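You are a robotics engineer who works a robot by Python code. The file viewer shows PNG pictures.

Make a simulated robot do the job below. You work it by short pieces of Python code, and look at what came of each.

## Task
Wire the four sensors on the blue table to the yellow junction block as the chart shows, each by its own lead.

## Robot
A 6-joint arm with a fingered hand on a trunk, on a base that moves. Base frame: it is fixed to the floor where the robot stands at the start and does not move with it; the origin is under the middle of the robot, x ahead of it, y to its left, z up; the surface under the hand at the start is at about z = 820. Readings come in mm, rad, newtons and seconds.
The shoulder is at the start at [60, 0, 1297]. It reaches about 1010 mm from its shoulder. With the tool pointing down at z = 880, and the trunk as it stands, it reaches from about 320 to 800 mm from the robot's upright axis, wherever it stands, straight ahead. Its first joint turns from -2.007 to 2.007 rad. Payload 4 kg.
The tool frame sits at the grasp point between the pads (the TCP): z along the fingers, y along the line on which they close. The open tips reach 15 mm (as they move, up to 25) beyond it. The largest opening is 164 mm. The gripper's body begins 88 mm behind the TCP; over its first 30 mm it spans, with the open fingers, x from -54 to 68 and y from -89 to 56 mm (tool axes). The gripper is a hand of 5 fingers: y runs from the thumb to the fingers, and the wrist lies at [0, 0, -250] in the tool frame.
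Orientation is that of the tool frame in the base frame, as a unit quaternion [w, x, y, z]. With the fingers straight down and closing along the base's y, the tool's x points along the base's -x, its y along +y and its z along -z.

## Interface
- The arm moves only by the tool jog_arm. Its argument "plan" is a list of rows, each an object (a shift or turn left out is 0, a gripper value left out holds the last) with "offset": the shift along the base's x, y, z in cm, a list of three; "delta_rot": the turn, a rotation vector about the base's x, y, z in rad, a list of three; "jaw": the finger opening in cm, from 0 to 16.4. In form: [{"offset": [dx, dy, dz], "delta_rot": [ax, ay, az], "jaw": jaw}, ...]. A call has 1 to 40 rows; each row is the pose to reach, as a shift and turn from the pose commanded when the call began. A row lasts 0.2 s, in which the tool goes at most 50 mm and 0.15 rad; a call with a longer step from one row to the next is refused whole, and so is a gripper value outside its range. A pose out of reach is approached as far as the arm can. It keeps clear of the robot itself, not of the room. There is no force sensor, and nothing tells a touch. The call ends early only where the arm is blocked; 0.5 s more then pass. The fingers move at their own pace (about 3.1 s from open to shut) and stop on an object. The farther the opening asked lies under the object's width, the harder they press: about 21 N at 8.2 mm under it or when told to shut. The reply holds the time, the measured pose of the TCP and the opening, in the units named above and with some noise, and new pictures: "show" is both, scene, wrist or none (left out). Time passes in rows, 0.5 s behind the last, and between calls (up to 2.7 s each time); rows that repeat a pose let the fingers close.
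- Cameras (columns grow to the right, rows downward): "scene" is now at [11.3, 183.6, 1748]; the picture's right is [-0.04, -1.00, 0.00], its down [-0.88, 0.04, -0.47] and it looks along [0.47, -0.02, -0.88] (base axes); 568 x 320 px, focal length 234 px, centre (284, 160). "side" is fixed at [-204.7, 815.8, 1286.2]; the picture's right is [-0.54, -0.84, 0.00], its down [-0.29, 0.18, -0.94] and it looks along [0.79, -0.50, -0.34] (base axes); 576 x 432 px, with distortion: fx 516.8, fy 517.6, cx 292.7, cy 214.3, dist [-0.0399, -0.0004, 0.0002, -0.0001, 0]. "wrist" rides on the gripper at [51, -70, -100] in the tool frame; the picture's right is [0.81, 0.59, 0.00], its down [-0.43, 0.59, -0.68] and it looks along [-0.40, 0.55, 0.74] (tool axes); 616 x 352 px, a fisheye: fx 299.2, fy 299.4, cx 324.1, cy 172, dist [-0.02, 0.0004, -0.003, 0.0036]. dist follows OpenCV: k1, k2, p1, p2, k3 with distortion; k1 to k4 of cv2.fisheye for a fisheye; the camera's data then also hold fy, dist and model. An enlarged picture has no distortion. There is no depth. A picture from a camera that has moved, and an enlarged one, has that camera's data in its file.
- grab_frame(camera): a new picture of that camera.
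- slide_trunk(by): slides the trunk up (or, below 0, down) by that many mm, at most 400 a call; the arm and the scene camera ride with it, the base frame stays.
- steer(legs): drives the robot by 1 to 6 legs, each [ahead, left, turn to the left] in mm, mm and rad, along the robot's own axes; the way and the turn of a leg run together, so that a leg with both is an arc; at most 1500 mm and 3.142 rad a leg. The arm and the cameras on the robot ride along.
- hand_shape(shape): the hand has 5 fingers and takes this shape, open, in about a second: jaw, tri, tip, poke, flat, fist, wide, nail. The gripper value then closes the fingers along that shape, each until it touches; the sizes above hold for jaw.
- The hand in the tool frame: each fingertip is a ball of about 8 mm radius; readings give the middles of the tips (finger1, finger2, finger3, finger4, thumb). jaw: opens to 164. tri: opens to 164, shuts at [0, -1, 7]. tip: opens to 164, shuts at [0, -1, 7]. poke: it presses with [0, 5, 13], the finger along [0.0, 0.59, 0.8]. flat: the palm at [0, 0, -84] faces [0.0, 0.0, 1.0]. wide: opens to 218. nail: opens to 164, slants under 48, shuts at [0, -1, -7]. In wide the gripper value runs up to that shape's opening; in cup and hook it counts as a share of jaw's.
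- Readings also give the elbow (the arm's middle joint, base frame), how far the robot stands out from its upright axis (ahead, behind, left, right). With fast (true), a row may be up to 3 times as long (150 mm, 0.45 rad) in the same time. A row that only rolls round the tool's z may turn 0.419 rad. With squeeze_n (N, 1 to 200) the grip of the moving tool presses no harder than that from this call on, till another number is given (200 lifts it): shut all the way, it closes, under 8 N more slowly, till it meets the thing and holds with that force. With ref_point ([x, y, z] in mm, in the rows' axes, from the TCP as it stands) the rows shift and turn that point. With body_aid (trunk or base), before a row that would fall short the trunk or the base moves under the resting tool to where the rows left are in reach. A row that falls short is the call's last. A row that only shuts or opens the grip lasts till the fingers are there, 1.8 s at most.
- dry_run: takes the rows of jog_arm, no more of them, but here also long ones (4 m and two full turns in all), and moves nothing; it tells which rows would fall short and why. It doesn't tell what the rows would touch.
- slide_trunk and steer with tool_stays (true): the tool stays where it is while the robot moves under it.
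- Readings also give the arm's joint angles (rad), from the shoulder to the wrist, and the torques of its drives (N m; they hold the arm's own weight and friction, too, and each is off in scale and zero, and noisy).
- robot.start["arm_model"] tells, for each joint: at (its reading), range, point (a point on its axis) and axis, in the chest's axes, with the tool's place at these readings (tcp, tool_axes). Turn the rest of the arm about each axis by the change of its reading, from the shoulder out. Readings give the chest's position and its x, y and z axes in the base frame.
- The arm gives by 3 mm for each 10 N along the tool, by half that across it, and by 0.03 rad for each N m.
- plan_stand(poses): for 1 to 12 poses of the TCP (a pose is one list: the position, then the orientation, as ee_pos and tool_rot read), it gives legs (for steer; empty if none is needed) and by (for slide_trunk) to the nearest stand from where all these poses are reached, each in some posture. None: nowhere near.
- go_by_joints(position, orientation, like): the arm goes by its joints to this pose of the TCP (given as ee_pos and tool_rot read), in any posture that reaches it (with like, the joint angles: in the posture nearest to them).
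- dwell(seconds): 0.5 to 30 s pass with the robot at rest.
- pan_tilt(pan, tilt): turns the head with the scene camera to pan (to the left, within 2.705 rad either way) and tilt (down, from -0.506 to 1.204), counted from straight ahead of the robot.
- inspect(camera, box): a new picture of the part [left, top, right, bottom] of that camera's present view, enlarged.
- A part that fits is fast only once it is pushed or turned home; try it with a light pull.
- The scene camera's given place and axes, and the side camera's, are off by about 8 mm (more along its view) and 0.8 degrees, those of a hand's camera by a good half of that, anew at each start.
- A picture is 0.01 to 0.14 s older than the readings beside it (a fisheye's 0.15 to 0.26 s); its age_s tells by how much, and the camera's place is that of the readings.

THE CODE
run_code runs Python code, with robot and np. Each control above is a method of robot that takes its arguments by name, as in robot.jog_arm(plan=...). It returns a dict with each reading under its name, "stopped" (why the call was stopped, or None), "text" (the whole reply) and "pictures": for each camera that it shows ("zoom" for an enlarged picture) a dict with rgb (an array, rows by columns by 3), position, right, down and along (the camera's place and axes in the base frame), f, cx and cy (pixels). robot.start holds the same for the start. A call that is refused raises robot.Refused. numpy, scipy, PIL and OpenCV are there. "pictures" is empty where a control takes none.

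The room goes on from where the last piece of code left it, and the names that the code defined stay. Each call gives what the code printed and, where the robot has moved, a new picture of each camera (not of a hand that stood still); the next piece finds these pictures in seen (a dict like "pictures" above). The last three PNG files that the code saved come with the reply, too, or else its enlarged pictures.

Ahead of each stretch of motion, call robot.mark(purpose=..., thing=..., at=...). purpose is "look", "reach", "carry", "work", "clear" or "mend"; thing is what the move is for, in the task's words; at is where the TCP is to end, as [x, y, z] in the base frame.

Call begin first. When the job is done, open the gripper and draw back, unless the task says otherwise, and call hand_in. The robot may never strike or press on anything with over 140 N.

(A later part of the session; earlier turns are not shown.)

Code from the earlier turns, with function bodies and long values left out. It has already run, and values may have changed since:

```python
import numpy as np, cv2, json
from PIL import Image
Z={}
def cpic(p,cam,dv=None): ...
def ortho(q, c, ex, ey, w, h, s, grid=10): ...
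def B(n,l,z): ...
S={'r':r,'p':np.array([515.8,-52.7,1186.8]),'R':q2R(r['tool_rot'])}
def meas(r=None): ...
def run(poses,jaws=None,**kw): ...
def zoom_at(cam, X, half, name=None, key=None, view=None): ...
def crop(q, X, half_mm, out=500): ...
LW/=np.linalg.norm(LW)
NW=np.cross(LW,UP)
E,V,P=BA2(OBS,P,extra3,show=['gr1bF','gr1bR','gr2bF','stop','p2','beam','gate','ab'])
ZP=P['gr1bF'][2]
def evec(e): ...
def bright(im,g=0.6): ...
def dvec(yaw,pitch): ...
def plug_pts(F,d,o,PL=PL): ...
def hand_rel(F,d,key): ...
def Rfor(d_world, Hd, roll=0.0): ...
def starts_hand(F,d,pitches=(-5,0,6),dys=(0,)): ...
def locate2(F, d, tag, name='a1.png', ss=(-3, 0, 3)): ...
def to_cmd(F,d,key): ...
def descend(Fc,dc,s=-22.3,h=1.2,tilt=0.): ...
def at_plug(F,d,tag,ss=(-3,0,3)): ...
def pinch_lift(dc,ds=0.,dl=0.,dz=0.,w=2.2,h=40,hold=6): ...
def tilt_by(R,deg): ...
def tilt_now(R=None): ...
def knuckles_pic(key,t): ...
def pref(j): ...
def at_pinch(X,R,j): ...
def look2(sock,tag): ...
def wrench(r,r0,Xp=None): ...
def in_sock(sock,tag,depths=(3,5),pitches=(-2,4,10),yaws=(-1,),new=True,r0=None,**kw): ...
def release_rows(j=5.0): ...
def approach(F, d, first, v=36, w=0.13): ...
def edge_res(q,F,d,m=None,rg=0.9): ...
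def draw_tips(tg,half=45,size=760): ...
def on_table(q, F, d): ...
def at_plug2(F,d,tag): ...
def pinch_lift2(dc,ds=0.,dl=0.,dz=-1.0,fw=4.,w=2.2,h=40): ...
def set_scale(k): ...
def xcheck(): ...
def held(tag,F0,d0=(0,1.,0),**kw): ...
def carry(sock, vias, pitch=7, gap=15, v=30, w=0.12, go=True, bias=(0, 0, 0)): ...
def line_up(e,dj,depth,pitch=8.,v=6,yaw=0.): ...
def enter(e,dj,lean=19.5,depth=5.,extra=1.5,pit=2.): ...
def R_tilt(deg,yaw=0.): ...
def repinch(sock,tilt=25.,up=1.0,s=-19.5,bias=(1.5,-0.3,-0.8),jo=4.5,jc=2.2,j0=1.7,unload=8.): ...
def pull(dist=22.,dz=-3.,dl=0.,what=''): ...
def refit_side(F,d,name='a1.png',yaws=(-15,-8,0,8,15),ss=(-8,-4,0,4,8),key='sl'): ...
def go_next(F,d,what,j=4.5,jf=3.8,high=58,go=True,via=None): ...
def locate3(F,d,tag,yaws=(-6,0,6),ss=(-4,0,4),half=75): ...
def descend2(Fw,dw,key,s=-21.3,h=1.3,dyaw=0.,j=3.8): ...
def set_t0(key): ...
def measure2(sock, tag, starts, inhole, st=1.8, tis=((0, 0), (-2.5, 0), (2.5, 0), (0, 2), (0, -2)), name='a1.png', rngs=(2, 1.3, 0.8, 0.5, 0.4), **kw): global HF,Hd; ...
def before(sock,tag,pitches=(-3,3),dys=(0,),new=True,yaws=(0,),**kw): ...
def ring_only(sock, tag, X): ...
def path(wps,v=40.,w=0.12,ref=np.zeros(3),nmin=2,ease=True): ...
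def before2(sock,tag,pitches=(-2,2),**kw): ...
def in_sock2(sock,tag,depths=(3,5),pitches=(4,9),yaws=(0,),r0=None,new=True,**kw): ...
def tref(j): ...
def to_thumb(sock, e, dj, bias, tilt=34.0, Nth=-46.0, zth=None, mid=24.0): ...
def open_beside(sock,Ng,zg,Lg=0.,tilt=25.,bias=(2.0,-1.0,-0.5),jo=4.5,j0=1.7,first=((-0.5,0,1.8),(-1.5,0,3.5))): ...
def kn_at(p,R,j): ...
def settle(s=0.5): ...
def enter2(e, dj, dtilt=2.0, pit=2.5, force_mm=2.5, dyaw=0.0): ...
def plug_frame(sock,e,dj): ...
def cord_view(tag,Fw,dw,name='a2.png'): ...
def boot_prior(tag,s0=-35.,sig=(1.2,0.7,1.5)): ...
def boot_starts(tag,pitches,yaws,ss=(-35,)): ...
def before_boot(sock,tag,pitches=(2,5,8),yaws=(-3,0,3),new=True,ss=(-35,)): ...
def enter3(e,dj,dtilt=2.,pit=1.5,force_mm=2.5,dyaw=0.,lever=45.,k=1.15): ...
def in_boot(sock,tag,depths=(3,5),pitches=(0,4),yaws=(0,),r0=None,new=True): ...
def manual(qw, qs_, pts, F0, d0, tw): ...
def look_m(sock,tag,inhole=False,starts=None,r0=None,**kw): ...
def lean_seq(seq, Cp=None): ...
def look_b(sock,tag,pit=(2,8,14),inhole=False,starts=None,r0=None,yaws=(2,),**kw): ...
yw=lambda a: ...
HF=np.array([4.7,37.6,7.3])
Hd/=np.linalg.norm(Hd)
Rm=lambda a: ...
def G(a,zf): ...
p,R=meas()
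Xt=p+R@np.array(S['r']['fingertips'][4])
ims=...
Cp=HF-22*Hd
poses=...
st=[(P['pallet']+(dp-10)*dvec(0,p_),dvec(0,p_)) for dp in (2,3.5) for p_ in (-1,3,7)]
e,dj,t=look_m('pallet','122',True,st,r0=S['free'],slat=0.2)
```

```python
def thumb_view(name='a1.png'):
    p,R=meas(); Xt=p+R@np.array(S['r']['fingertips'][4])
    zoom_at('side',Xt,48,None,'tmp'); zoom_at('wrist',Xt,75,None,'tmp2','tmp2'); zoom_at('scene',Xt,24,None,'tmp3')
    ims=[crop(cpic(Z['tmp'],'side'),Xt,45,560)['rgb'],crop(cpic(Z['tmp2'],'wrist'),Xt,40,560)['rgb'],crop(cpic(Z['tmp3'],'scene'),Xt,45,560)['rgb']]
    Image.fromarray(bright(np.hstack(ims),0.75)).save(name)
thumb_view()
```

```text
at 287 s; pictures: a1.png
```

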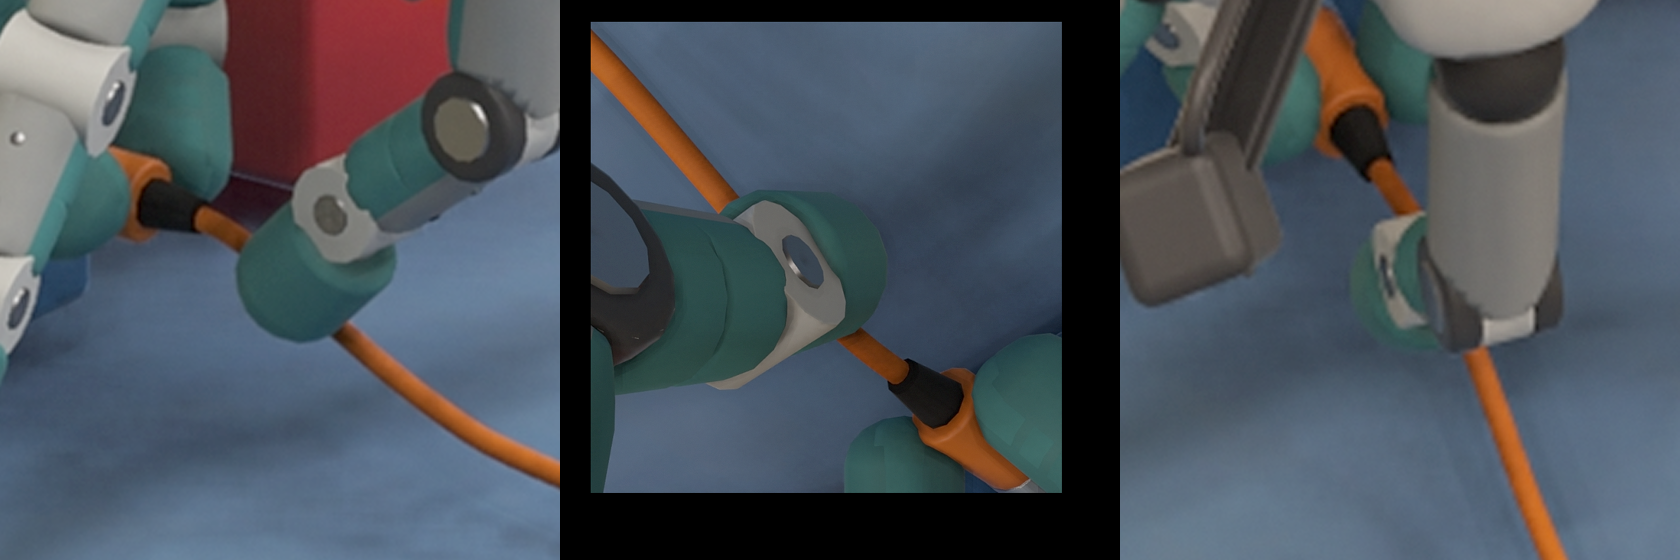

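```python
Cp=HF-22*Hd
poses=lean_seq([(0.8,0.2,0.2,0.3,0),(1.2,0.4,0.7,2.5,0),(1.3,0.5,1.3,5.3,0),(1.3,0.6,1.9,8.2,0),(1.3,0.6,2.2,9.5,0)],Cp)
r=run(poses); settle()
st=[(P['pallet']+(dp-10)*dvec(1,p_),dvec(1,p_)) for dp in (2,3.5) for p_ in (-2,1,4)]
e,dj,t=look_m('pallet','123',True,st,r0=S['free'],slat=0.2)
```

```text
5 rows; q min [-0.29  0.76  0.    1.31  0.01  0.48 -0.05] max [-0.29  0.84  0.    1.49  0.05  0.75 -0.02] step [0.   0.02 0.   0.06 0.01 0.08 0.01]
knuckle change [np.float64(0.5), np.float64(-1.1), np.float64(-3.6), np.float64(-6.3), np.float64(-7.3)]
t 287.9 stopped None tcp(T) [ -46.61 -199.43  870.2 ] err [ 0.64 -0.28  0.1 ] rot err mrad [-4.52  5.58  1.02] w 20.8
  q [-0.29  0.76  0.    1.49  0.04  0.49 -0.05] tq [  2.15 -23.49   0.15 -10.98   0.11  -1.06  -0.14] chest z 1097.9
  tips f2,f3,th [[12.3, 14.8, 7.1], [-11.1, 15.1, 6.7], [-0.5, -19.6, 6.8]]
t 288.4 stopped None tcp(T) [ -46.61 -199.43  870.5 ] err [ 0.64 -0.28  0.4 ] rot err mrad [-4.75  5.25  2.6 ] w 20.9
  q [-0.29  0.76  0.    1.49  0.04  0.49 -0.05] tq [  1.78 -23.37   0.03 -10.82   0.06  -1.15  -0.01] chest z 1097.9
  tips f2,f3,th [[12.3, 14.8, 7.1], [-11.1, 15.1, 6.7], [-0.5, -19.6, 6.8]]
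ring [492.04  -0.4    0.2 ]
score 62.5 tip-socket [2.83 0.04 0.32] yaw,pitch [0.99 0.06] shift [ 0.3  -0.86 -0.27]
score 40.9 tip-socket [ 8.3  -2.83 -2.36] yaw,pitch [-0.04  0.69] shift [ 2.83 -1.81 -1.3 ]
score 36.0 tip-socket [2.95 0.16 0.81] yaw,pitch [3.48 3.77] shift [ 1.66 -1.38 -0.83]
in hand [ 1.7  33.18 18.18] [0.08 0.92 0.38] tips rel plug [[-20.3, -12.2, 3.3], [-22.0, 11.2, 3.5], [-53.1, -2.0, -9.7]]
knuckles [-12.47 -12.4  -18.5 ] tilt 23.0 true-cmd [ 2.05 -1.42 -0.06]
force [ 4.06 -1.16 -1.48]
at 288 s; pictures: scene, wrist, side, a1.png
```

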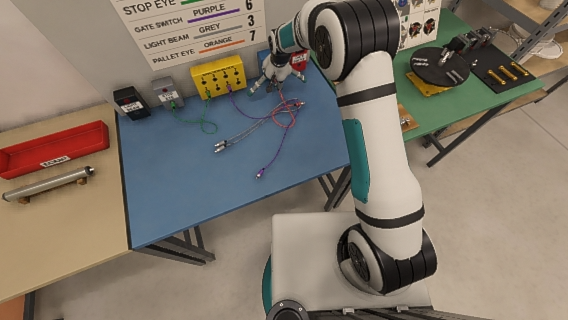

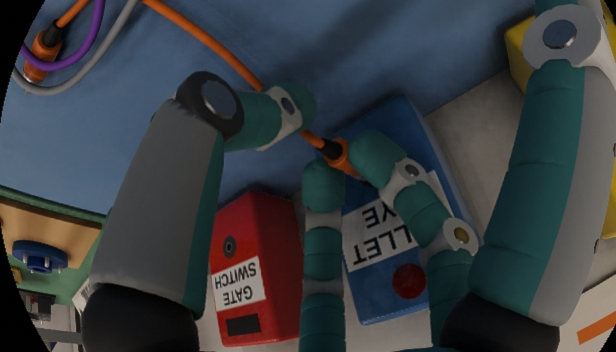

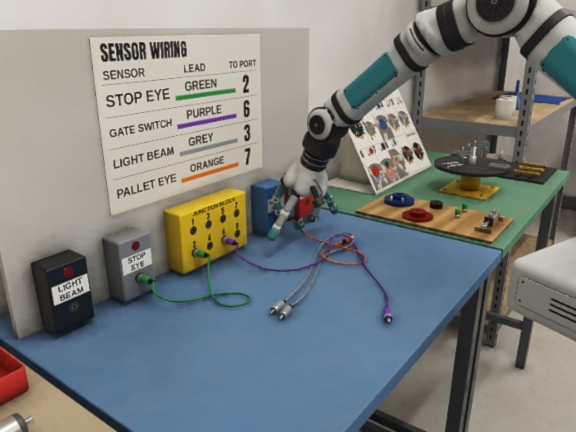

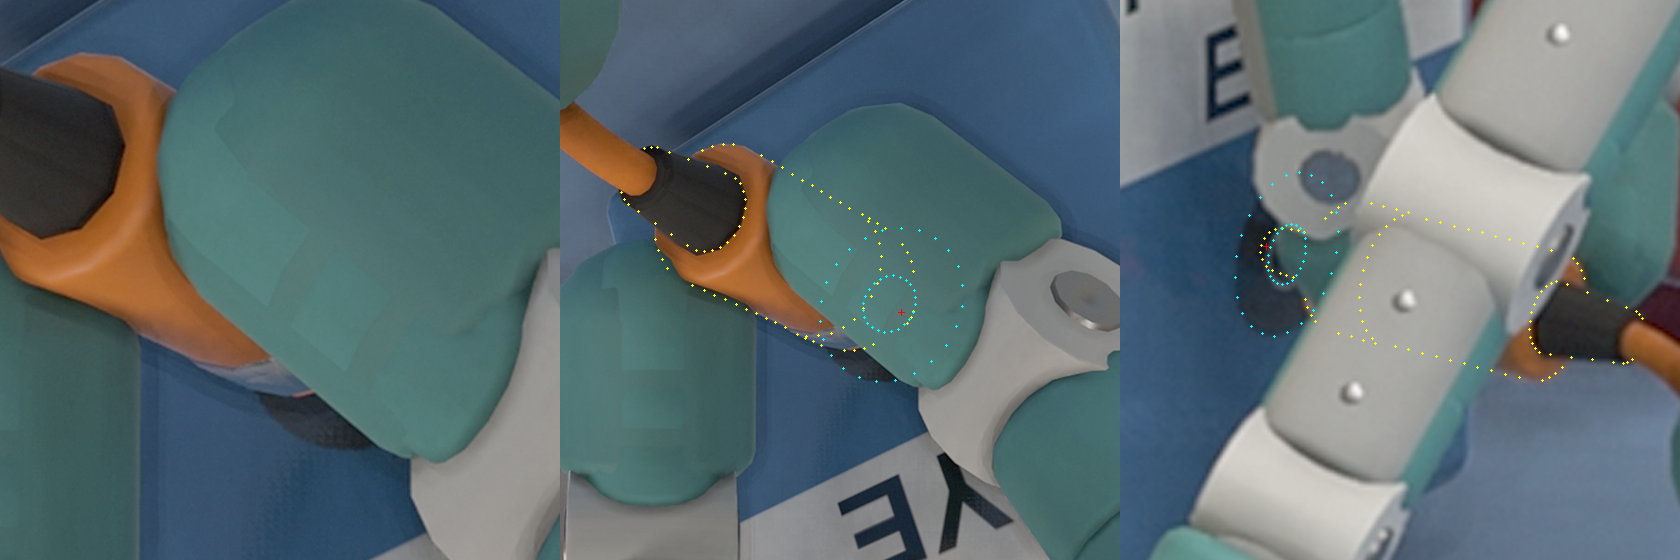

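```python
poses=lean_seq([(0.2,0,0,0,0),(1.2,0,-0.1,0,0),(2.6,0,-0.2,0,0),(4.0,0,-0.3,0,0),(5.0,0,-0.3,0,0),(5.5,0,-0.3,0,0)],HF-22*Hd)
r=run(poses,[1.7]+[None]*5,squeeze_n=12); settle()
st=[(P['pallet']+(dp-10)*dvec(1,p_),dvec(1,p_)) for dp in (2,4,6) for p_ in (-4,0,4)]
e,dj,t=look_m('pallet','124',True,st,r0=S['free'],slat=0.2)
```

```text
6 rows; q min [-0.29  0.76  0.    1.47  0.04  0.48 -0.05] max [-0.29  0.78  0.    1.49  0.05  0.49 -0.05] step [0.   0.   0.   0.01 0.   0.   0.  ]
knuckle change [np.float64(0.2), np.float64(1.2), np.float64(2.6), np.float64(4.0), np.float64(5.0), np.float64(5.5)]
t 294.6 stopped None tcp(T) [ -41.54 -200.18  869.8 ] err [ 0.21 -1.03 -0.  ] rot err mrad [-4.52  5.58  1.02] w 21.0
  q [-0.29  0.77  0.    1.47  0.04  0.5  -0.04] tq [  1.   -22.1   -0.01 -11.42  -0.05  -1.33  -0.1 ] chest z 1097.9
  tips f2,f3,th [[11.7, 10.6, 6.0], [-10.4, 11.4, 6.0], [0.0, -15.8, 5.0]]
t 295.1 stopped None tcp(T) [ -41.51 -200.08  869.8 ] err [ 0.24 -0.94 -0.  ] rot err mrad [-4.52  5.58  1.02] w 20.8
  q [-0.29  0.77  0.    1.47  0.04  0.5  -0.04] tq [  1.51 -22.1   -0.25 -11.27  -0.03  -1.4    0.03] chest z 1097.9
  tips f2,f3,th [[11.7, 10.6, 6.0], [-10.4, 11.4, 6.0], [0.0, -15.8, 5.0]]
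ring [477.91  -0.1   -0.1 ]
score 78.0 tip-socket [2.93 0.   0.21] yaw,pitch [-1.07  1.8 ] shift [-0.64 -0.02  0.  ]
score 41.4 tip-socket [ 3.65  1.11 -1.12] yaw,pitch [ 4.15 -3.71] shift [ 0.53 -0.46 -0.4 ]
score 37.9 tip-socket [ 3.62  2.29 -0.18] yaw,pitch [ 5.7  -2.49] shift [ 0.23 -0.33 -0.27]
in hand [ 1.   29.91 16.65] [0.04 0.93 0.36] tips rel plug [[-21.4, -11.6, 3.2], [-21.6, 10.5, 3.3], [-46.9, -1.0, -5.4]]
knuckles [-10.73 -12.11 -19.09] tilt 23.0 true-cmd [ 0.29 -0.59 -0.36]
force [ 6.23 -1.15 -3.35]
at 295 s; pictures: scene, wrist, side, a1.png
```

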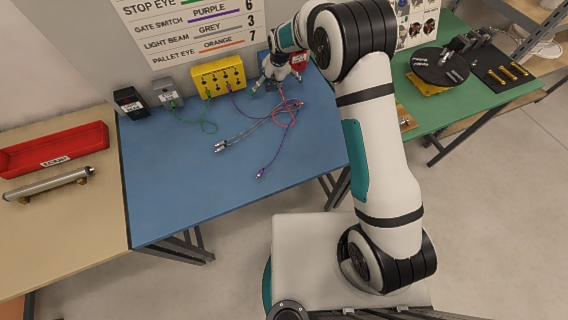

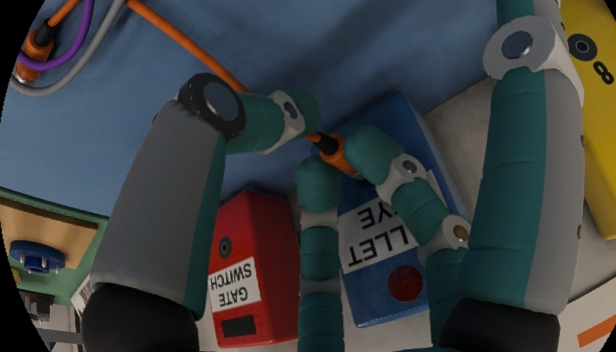

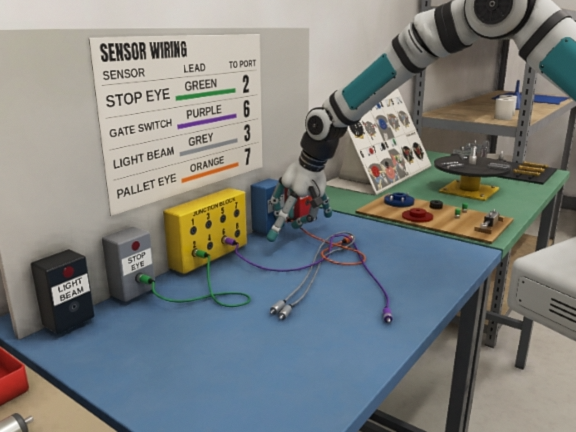

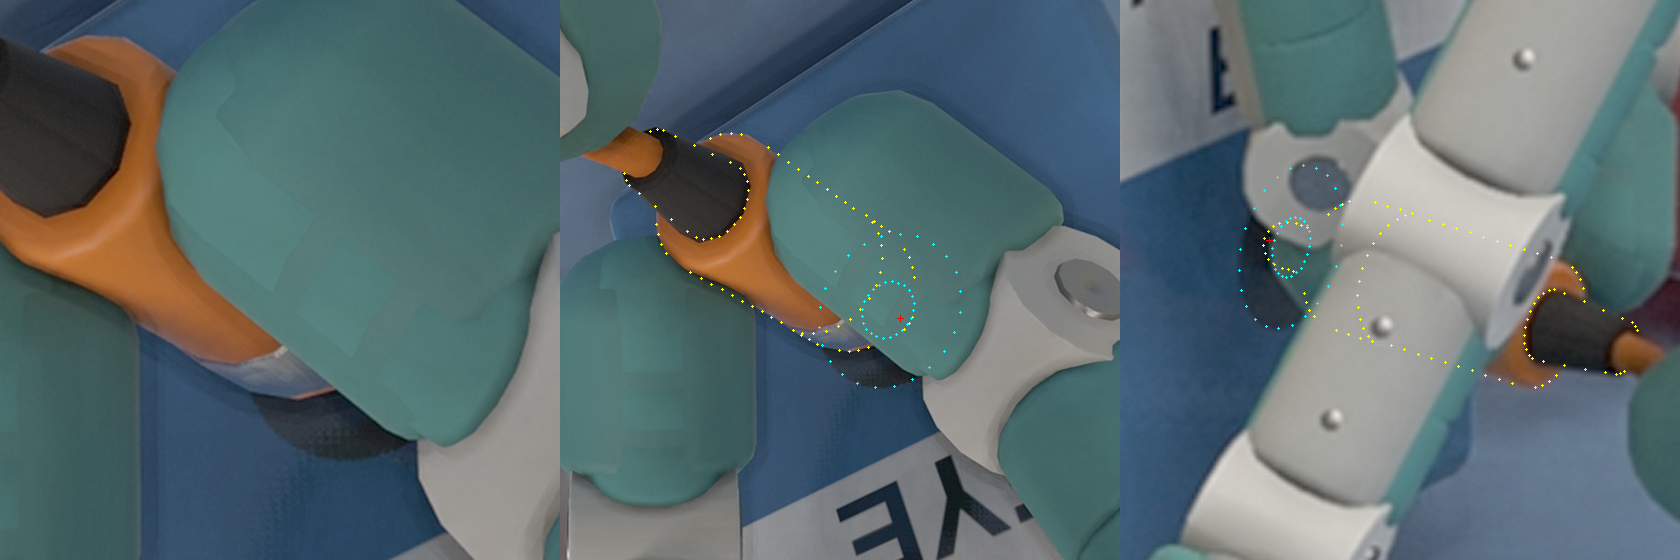

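```python
poses=lean_seq([(0.8,0.1,0.5,0,0),(2.4,0.2,1.1,0,0),(4.2,0.3,1.6,0,0),(5.5,0.3,1.9,0,0),(6,0.3,2.0,0,0)],HF-22*Hd)
r=run(poses); settle()
st=[(P['pallet']+(dp-10)*dvec(0,p_),dvec(0,p_)) for dp in (3,5,7) for p_ in (-2,2,6)]
e,dj,t=look_m('pallet','125',True,st,r0=S['free'],slat=0.2)
```

```text
5 rows; q min [-0.29  0.78  0.    1.44  0.04  0.5  -0.05] max [-0.29  0.79  0.    1.46  0.04  0.51 -0.04] step [0.   0.   0.   0.01 0.   0.   0.  ]
knuckle change [np.float64(0.8), np.float64(2.4), np.float64(4.2), np.float64(5.5), np.float64(6.0)]
t 296.4 stopped None tcp(T) [ -36.89 -199.48  871.4 ] err [-1.14 -0.64 -0.4 ] rot err mrad [ 1.52  6.52 -0.61] w 20.8
  q [-0.29  0.78  0.    1.45  0.05  0.51 -0.05] tq [  1.4  -23.88   0.29 -13.93   0.17  -2.43  -0.08] chest z 1098.0
  tips f2,f3,th [[11.8, 10.0, 4.8], [-10.6, 9.0, 4.9], [-0.1, -16.9, 6.6]]
t 296.9 stopped None tcp(T) [ -36.8  -199.52  871.4 ] err [-1.05 -0.67 -0.4 ] rot err mrad [ 1.52  6.52 -0.61] w 20.8
  q [-0.29  0.78  0.    1.45  0.05  0.51 -0.05] tq [  0.88 -23.98   0.55 -13.04   0.07  -2.5   -0.06] chest z 1098.0
  tips f2,f3,th [[11.8, 10.0, 4.8], [-10.6, 9.0, 4.9], [-0.1, -16.9, 6.6]]
ring [469.38   3.35   3.95]
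score 83.7 tip-socket [ 4.85 -0.05  0.18] yaw,pitch [-1.91  1.05] shift [-0.04 -0.24 -0.05]
score 48.9 tip-socket [ 5.01 -0.11  0.3 ] yaw,pitch [-1.11  2.5 ] shift [ 1.46 -0.87 -0.75]
score 46.8 tip-socket [ 6.64 -1.94  0.54] yaw,pitch [-1.17  3.15] shift [ 3.26 -0.13  3.35]
in hand [ 0.81 26.87 16.53] [0.03 0.93 0.37] tips rel plug [[-19.7, -11.5, 4.8], [-21.2, 10.9, 4.0], [-44.4, -0.4, -6.9]]
knuckles [ -5.43  -7.5  -15.31] tilt 23.0 true-cmd [-0.92 -0.81 -1.24]
force [10.53 -0.62 -2.78]
at 297 s; pictures: scene, wrist, side, a1.png
```

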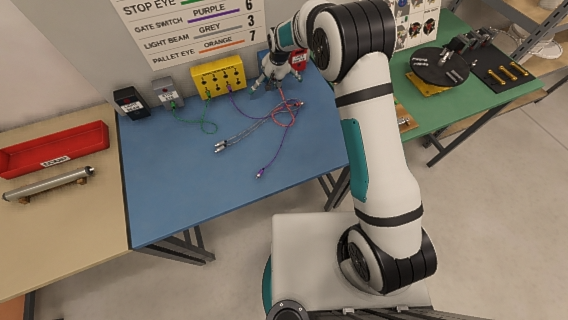

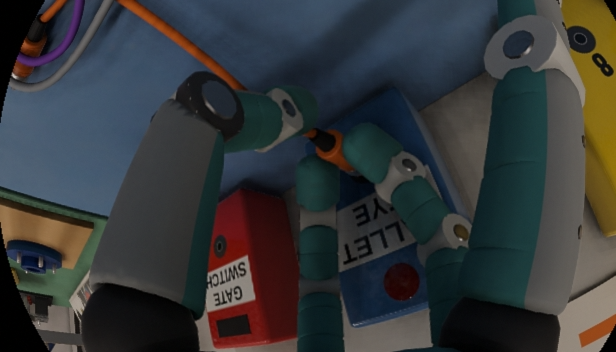

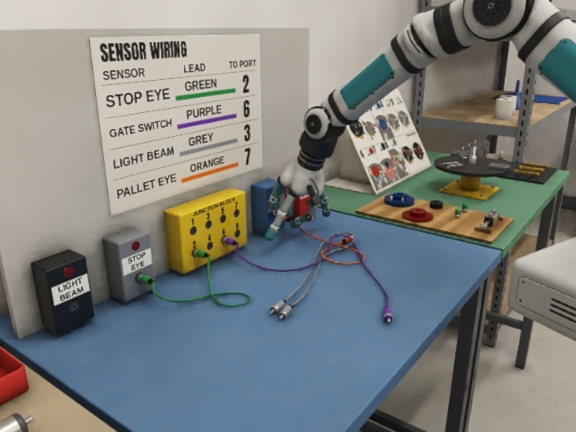

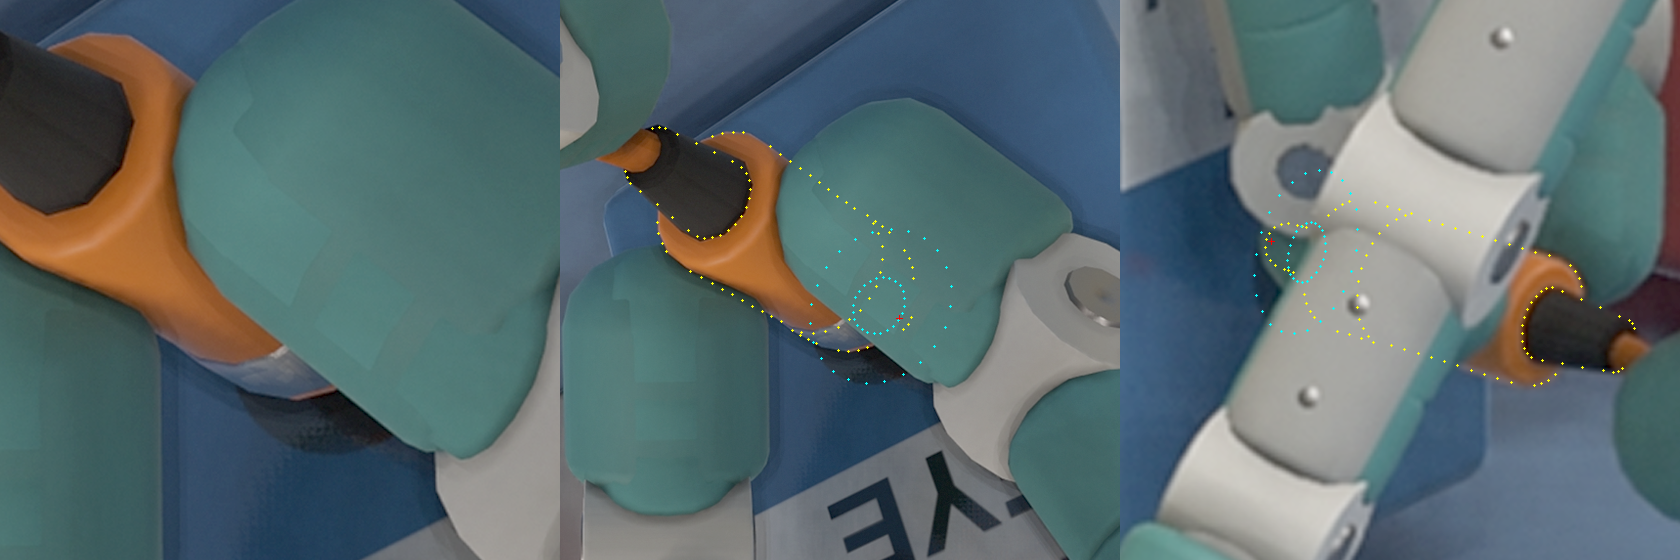

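```python
poses=lean_seq([(0.8,-0.2,0.2,0.6,0),(2.4,-0.5,0.6,1.6,0),(4.2,-0.7,1.0,2.5,0),(5.5,-0.8,1.3,3,0),(6,-0.8,1.4,3,0)],HF-30*Hd)
r=run(poses); settle()
st=[(P['pallet']+(dp-10)*dvec(0,p_),dvec(0,p_)) for dp in (5.5,7.5,9.6) for p_ in (-2,1,4)]
e,dj,t=look_m('pallet','126',True,st,r0=S['free'],slat=0.2)
```

```text
5 rows; q min [-0.29  0.78  0.    1.45  0.04  0.44 -0.06] max [-0.29  0.79  0.    1.47  0.06  0.49 -0.05] step [0.   0.   0.   0.01 0.01 0.02 0.01]
knuckle change [np.float64(0.2), np.float64(0.8), np.float64(1.7), np.float64(2.5), np.float64(3.0)]
t 298.4 stopped None tcp(T) [ -34.47 -199.02  871.3 ] err [-4.44  0.63 -1.83] rot err mrad [-5.96 13.04  4.44] w 20.7
  q [-0.29  0.78  0.    1.48  0.05  0.45 -0.06] tq [  1.58 -24.45  -0.18 -14.38   0.05  -3.33   0.01] chest z 1098.0
  tips f2,f3,th [[12.9, 9.2, 5.9], [-9.4, 9.2, 5.7], [-0.1, -19.2, 6.9]]
t 298.9 stopped None tcp(T) [ -34.43 -198.92  871.4 ] err [-4.4   0.72 -1.73] rot err mrad [-5.96 13.04  4.44] w 21.0
  q [-0.29  0.78  0.    1.48  0.06  0.45 -0.06] tq [  1.53 -24.39   0.04 -14.63   0.02  -3.26  -0.06] chest z 1098.0
  tips f2,f3,th [[12.9, 9.2, 5.9], [-10.4, 10.1, 4.7], [-0.6, -18.4, 6.0]]
ring [530.27  -0.7    1.1 ]
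score 80.6 tip-socket [ 5.88 -0.1   0.18] yaw,pitch [-2.02  2.12] shift [ 0.32 -1.6   0.37]
score 69.8 tip-socket [ 6.08 -0.05  0.19] yaw,pitch [-1.59  2.34] shift [-0.88 -1.    1.01]
score 47.3 tip-socket [ 9.21 -3.79 -1.57] yaw,pitch [-1.03  2.6 ] shift [ 1.13 -1.81  0.12]
in hand [ 0.72 22.96 17.43] [0.02 0.92 0.39] tips rel plug [[-16.9, -12.5, 5.4], [-17.1, 10.8, 6.5], [-42.6, 0.3, -5.6]]
knuckles [ -4.89  -5.2  -11.52] tilt 26.0 true-cmd [-2.63 -0.24 -1.59]
force [14.39 -1.74 -3.27]
at 299 s; pictures: scene, wrist, side, a1.png
```

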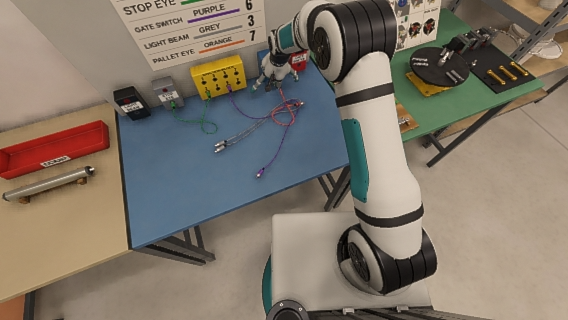

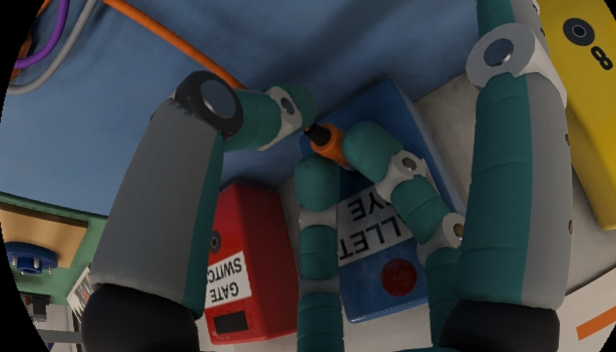

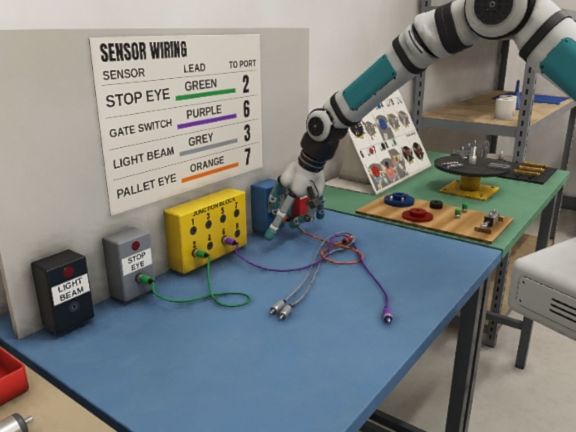

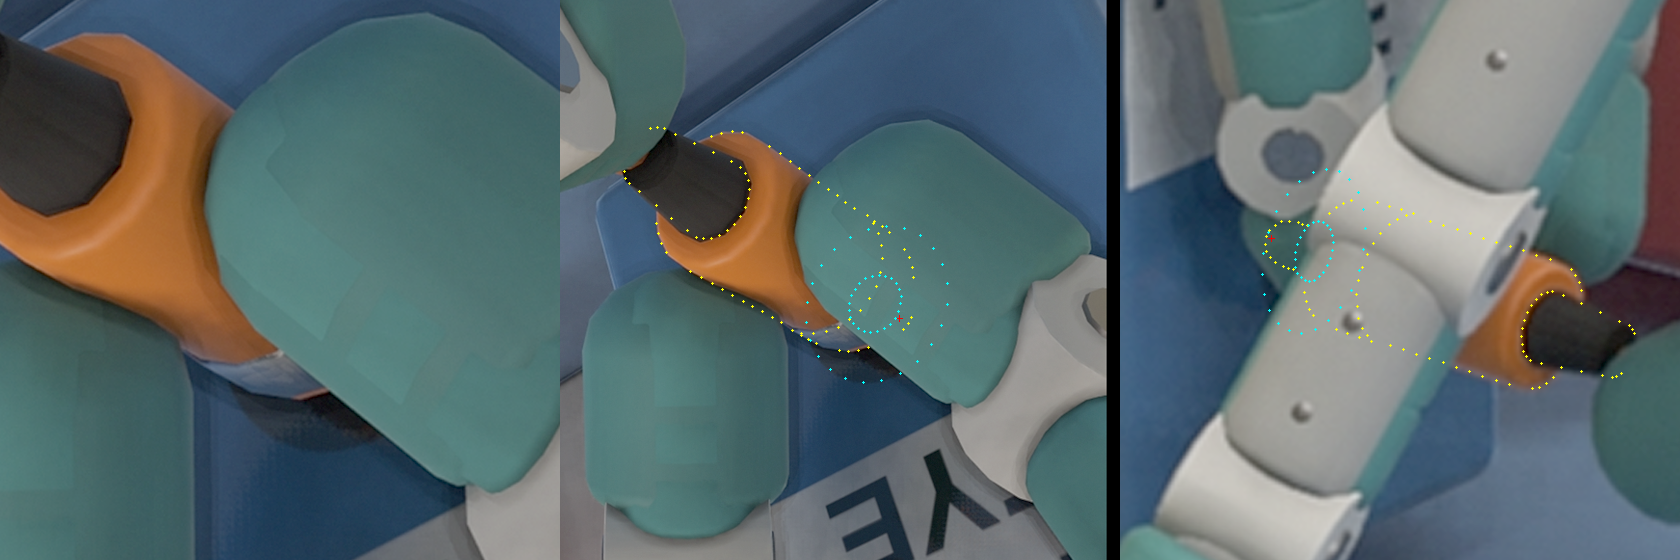

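```python
poses=lean_seq([(0.2,-0.4,0.7,0.5,0),(0.7,-1.0,1.6,1.5,0),(1.5,-1.4,2.3,2.5,0),(2.3,-1.6,2.7,3,0),(2.6,-1.6,2.8,3,0)],HF-36*Hd)
r=run(poses); settle()
st=[(P['pallet']+(dp-10)*dvec(0,p_),dvec(0,p_)) for dp in (6,7.8,9.6) for p_ in (-2,1)]
e,dj,t=look_m('pallet','127',True,st,r0=S['free'],slat=0.2)
```

```text
5 rows; q min [-0.29  0.76  0.    1.47  0.06  0.36 -0.09] max [-0.28  0.78  0.    1.51  0.08  0.43 -0.06] step [0.   0.01 0.   0.02 0.01 0.03 0.01]
knuckle change [np.float64(-0.0), np.float64(0.0), np.float64(0.3), np.float64(0.9), np.float64(1.2)]
t 300.0 stopped None tcp(T) [ -32.09 -201.2   873.4 ] err [-4.26  0.04 -2.92] rot err mrad [-4.67 15.44 -0.47] w 21.0
  q [-0.28  0.76  0.    1.52  0.09  0.37 -0.09] tq [  2.55 -25.93   0.09 -15.23   0.16  -3.74   0.07] chest z 1098.0
  tips f2,f3,th [[12.9, 9.2, 5.9], [-9.7, 8.7, 4.0], [0.0, -15.7, 4.8]]
t 300.5 stopped None tcp(T) [ -32.   -201.24  873.4 ] err [-4.16  0.01 -2.92] rot err mrad [-4.67 15.44 -0.47] w 21.0
  q [-0.28  0.76  0.    1.52  0.09  0.37 -0.09] tq [  1.82 -24.81   0.4  -15.6    0.07  -3.69   0.01] chest z 1098.0
  tips f2,f3,th [[12.9, 9.2, 5.9], [-9.7, 8.7, 4.0], [0.0, -15.7, 4.8]]
ring [538.87   0.5    1.85]
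score 61.7 tip-socket [10.    0.15  0.1 ] yaw,pitch [ 0.67 -3.55] shift [ 1.95 -0.7  -0.17]
score 49.3 tip-socket [ 9.87 -0.98  0.22] yaw,pitch [-1.42 -3.66] shift [0.53 0.12 1.31]
score 46.8 tip-socket [ 6.77 -0.09 -0.11] yaw,pitch [-0.46 -4.66] shift [-1.38 -0.11  0.49]
in hand [ 2.66 22.11 20.05] [0.07 0.85 0.53] tips rel plug [[-17.7, -11.4, 5.5], [-20.7, 11.1, 6.3], [-40.3, -0.3, -7.0]]
knuckles [-4.42 -2.93 -8.19] tilt 29.0 true-cmd [-1.6  -0.75 -2.76]
force [16.89 -2.34 -3.45]
at 300 s; pictures: scene, wrist, side, a1.png
```

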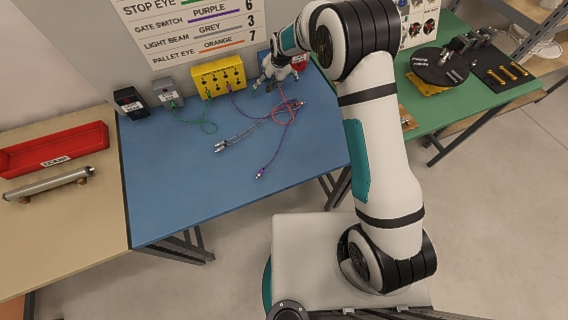

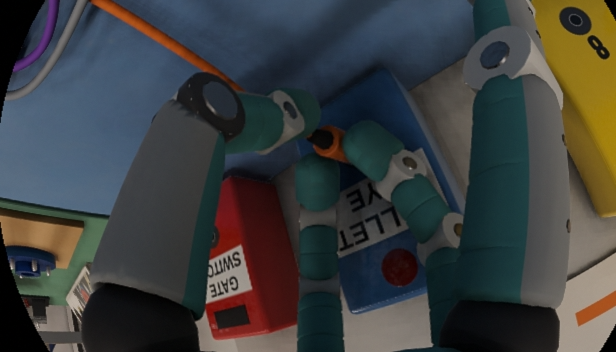

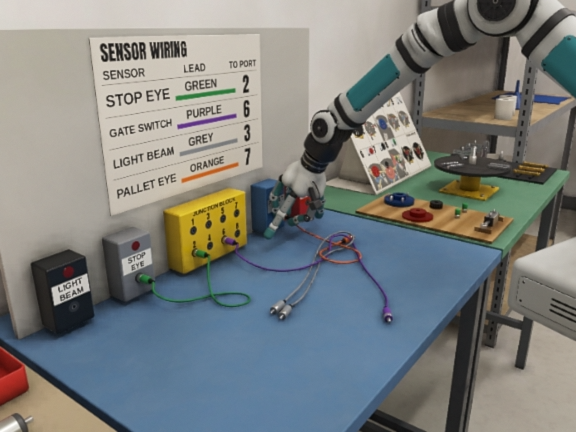

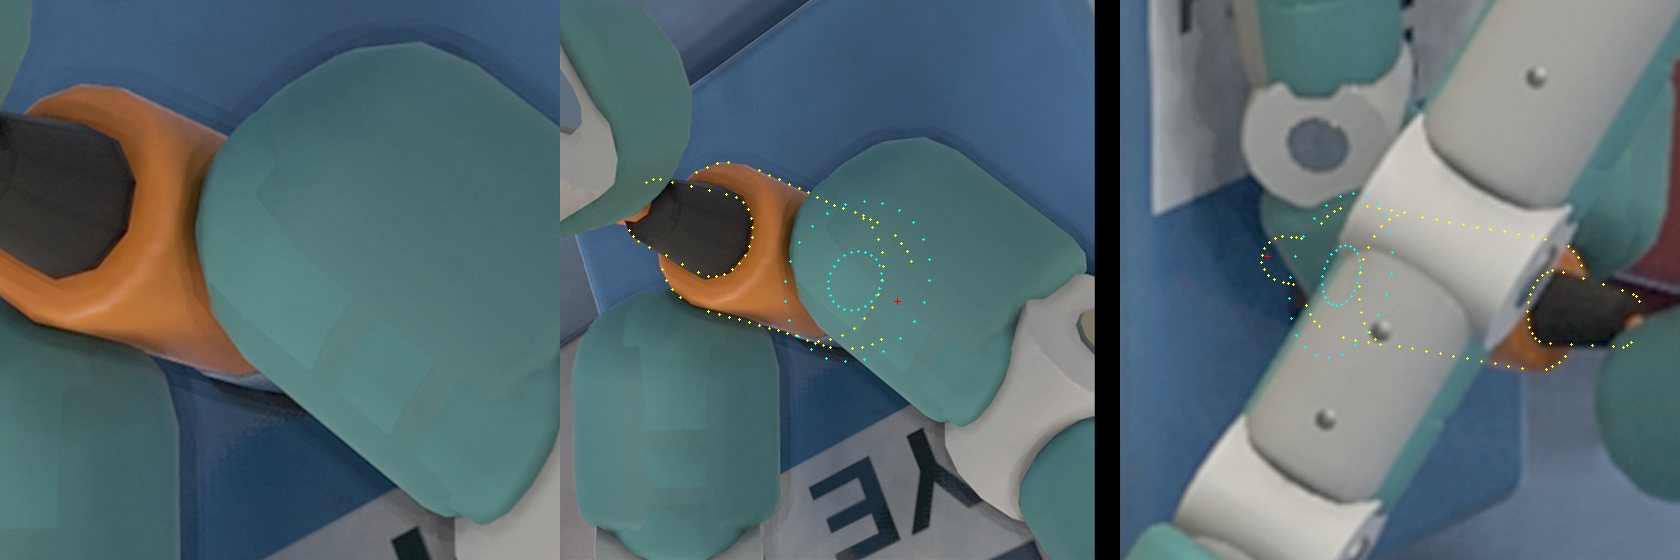

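```python
def pull2(dist=19.,dz=-3.,dl=0.,what='',sq=5):
    p0=S['p'].copy(); R0=S['R']
    poses=[(p0+evec((-dist*a,dl*b,dz*b)),R0) for a,b in ((0.12,.3),(0.35,.7),(0.6,1),(0.8,1),(0.93,1),(1,1))]
    robot.mark(purpose='work',thing='light pull on '+what,at=poses[-1][0].tolist()); return run(poses,squeeze_n=sq)
r=pull2(18,-4.5,0.5,'the orange plug in the PALLET EYE'); settle()
st=[(P['pallet']+(dp-10)*dvec(0,p_),dvec(0,p_)) for dp in (6,8,9.7) for p_ in (-2,2)]
e,dj,t=look_m('pallet','128',True,st,r0=S['free'],slat=0.2)
```

```text
t 302.1 stopped None tcp(T) [ -45.15 -200.94  871.4 ] err [ 0.68 -0.2  -0.42] rot err mrad [ 0.64  1.34 -1.2 ] w 19.3
  q [-0.28  0.72  0.    1.59  0.1   0.32 -0.11] tq [  2.51 -20.04  -0.05  -8.54   0.07  -0.27  -0.04] chest z 1097.9
  tips f2,f3,th [[12.0, 11.8, 6.9], [-9.9, 12.1, 6.1], [0.1, -13.8, 3.9]]
t 302.6 stopped None tcp(T) [ -45.15 -200.94  871.4 ] err [ 0.68 -0.2  -0.42] rot err mrad [ 0.64  1.34 -1.2 ] w 19.6
  q [-0.28  0.72  0.    1.59  0.1   0.33 -0.11] tq [  2.6  -19.8    0.14  -8.61  -0.15  -0.28  -0.09] chest z 1097.8
  tips f2,f3,th [[12.0, 11.8, 6.9], [-9.9, 12.1, 6.1], [0.1, -13.8, 3.9]]
ring [125.     2.9    3.95]
score 39.4 tip-socket [9.63 0.58 0.61] yaw,pitch [3.46 2.78] shift [ 2.48 -2.44 -0.15]
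score 34.9 tip-socket [8.14 0.41 0.42] yaw,pitch [3.   2.19] shift [ 0.44 -1.94  0.38]
score 31.1 tip-socket [9.62 0.52 0.57] yaw,pitch [3.2  2.67] shift [ 2.13 -1.3   0.99]
in hand [ 4.27 33.15 24.03] [0.12 0.89 0.44] tips rel plug [[-25.6, -10.8, 6.1], [-28.3, 10.9, 6.6], [-51.1, -2.1, -2.7]]
knuckles [-16.4  -13.44 -17.58] tilt 29.0 true-cmd [ 4.3  -2.16 -1.08]
force [ 2.75 -2.5  -5.61]
at 303 s; pictures: scene, wrist, side, a1.png
```

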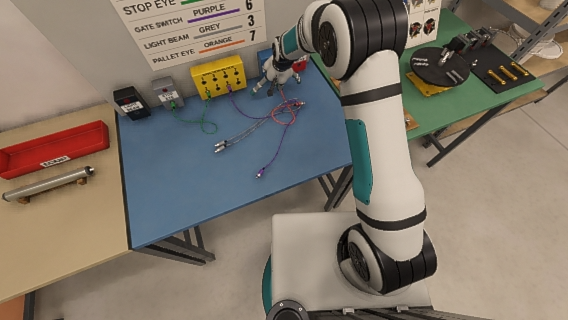

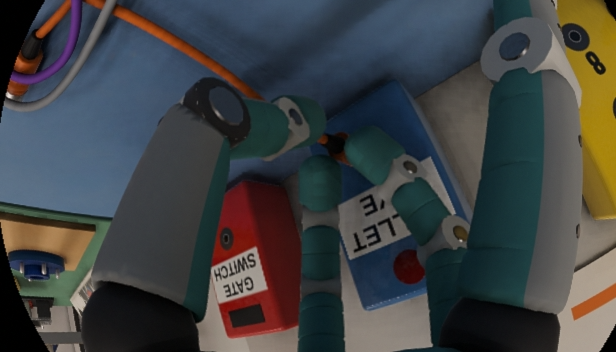

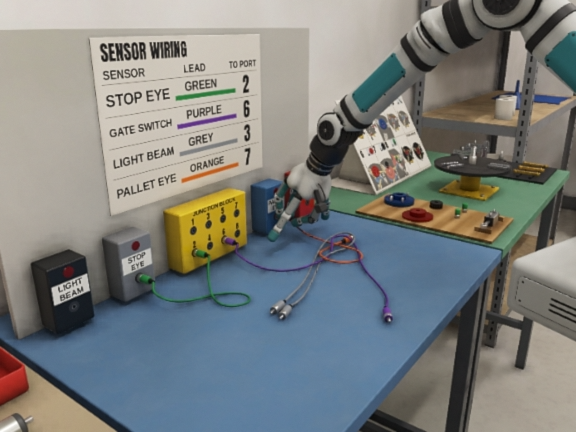

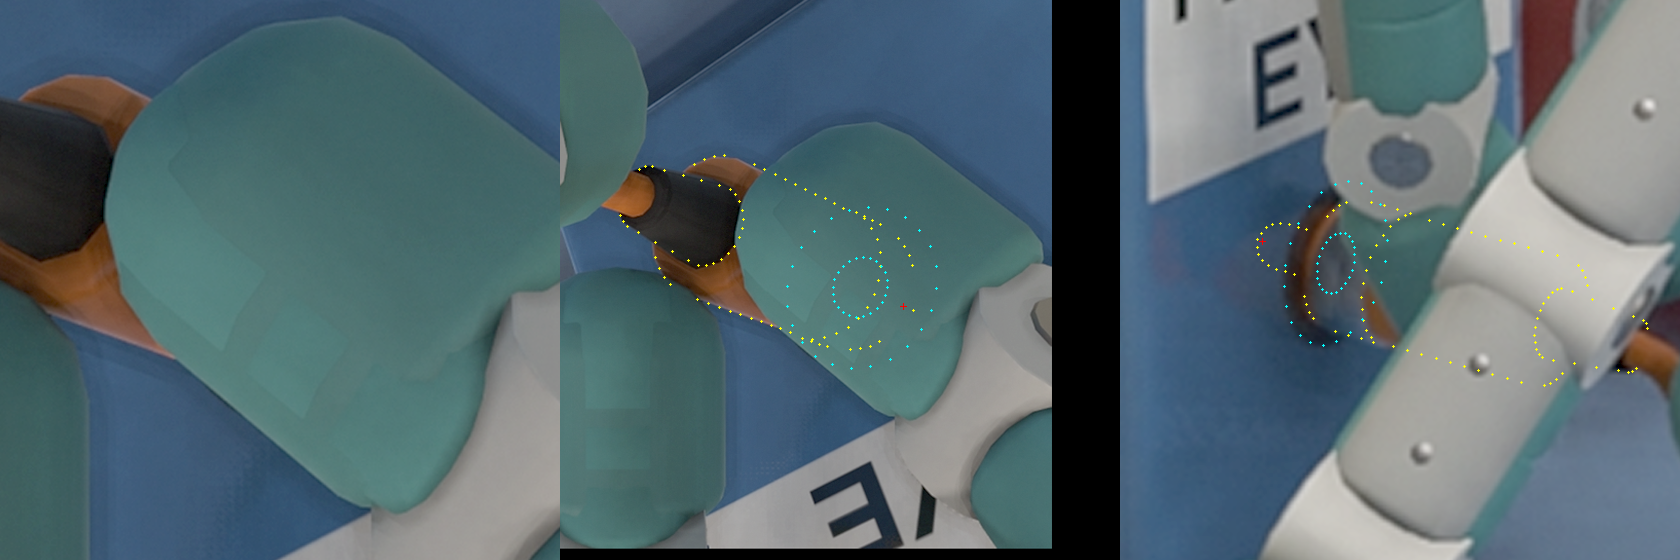

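```python
X=B(-200,-230,ZP)
zs=zoom_at('side',X,75,None,'s129'); zc=zoom_at('scene',X,50,None,'c129')
Image.fromarray(bright(zs['rgb'],0.8)).resize((1152,870),Image.LANCZOS).save('a1.png')
im=ortho(cpic(zc,'scene'),B(-210,-220,ZP-3),-LW,-NW,260,220,4.5,grid=20); Image.fromarray(bright(im,0.8)).save('a2.png')
im=ortho(cpic(robot.grab_frame(camera='scene')['pictures']['scene'],'scene'),B(-230,-50,ZP-3),-LW,-NW,760,500,1.6,grid=50); Image.fromarray(bright(im,0.8)).save('a3.png')
```

```text
at 303 s; pictures: a1.png, a2.png, a3.png
```

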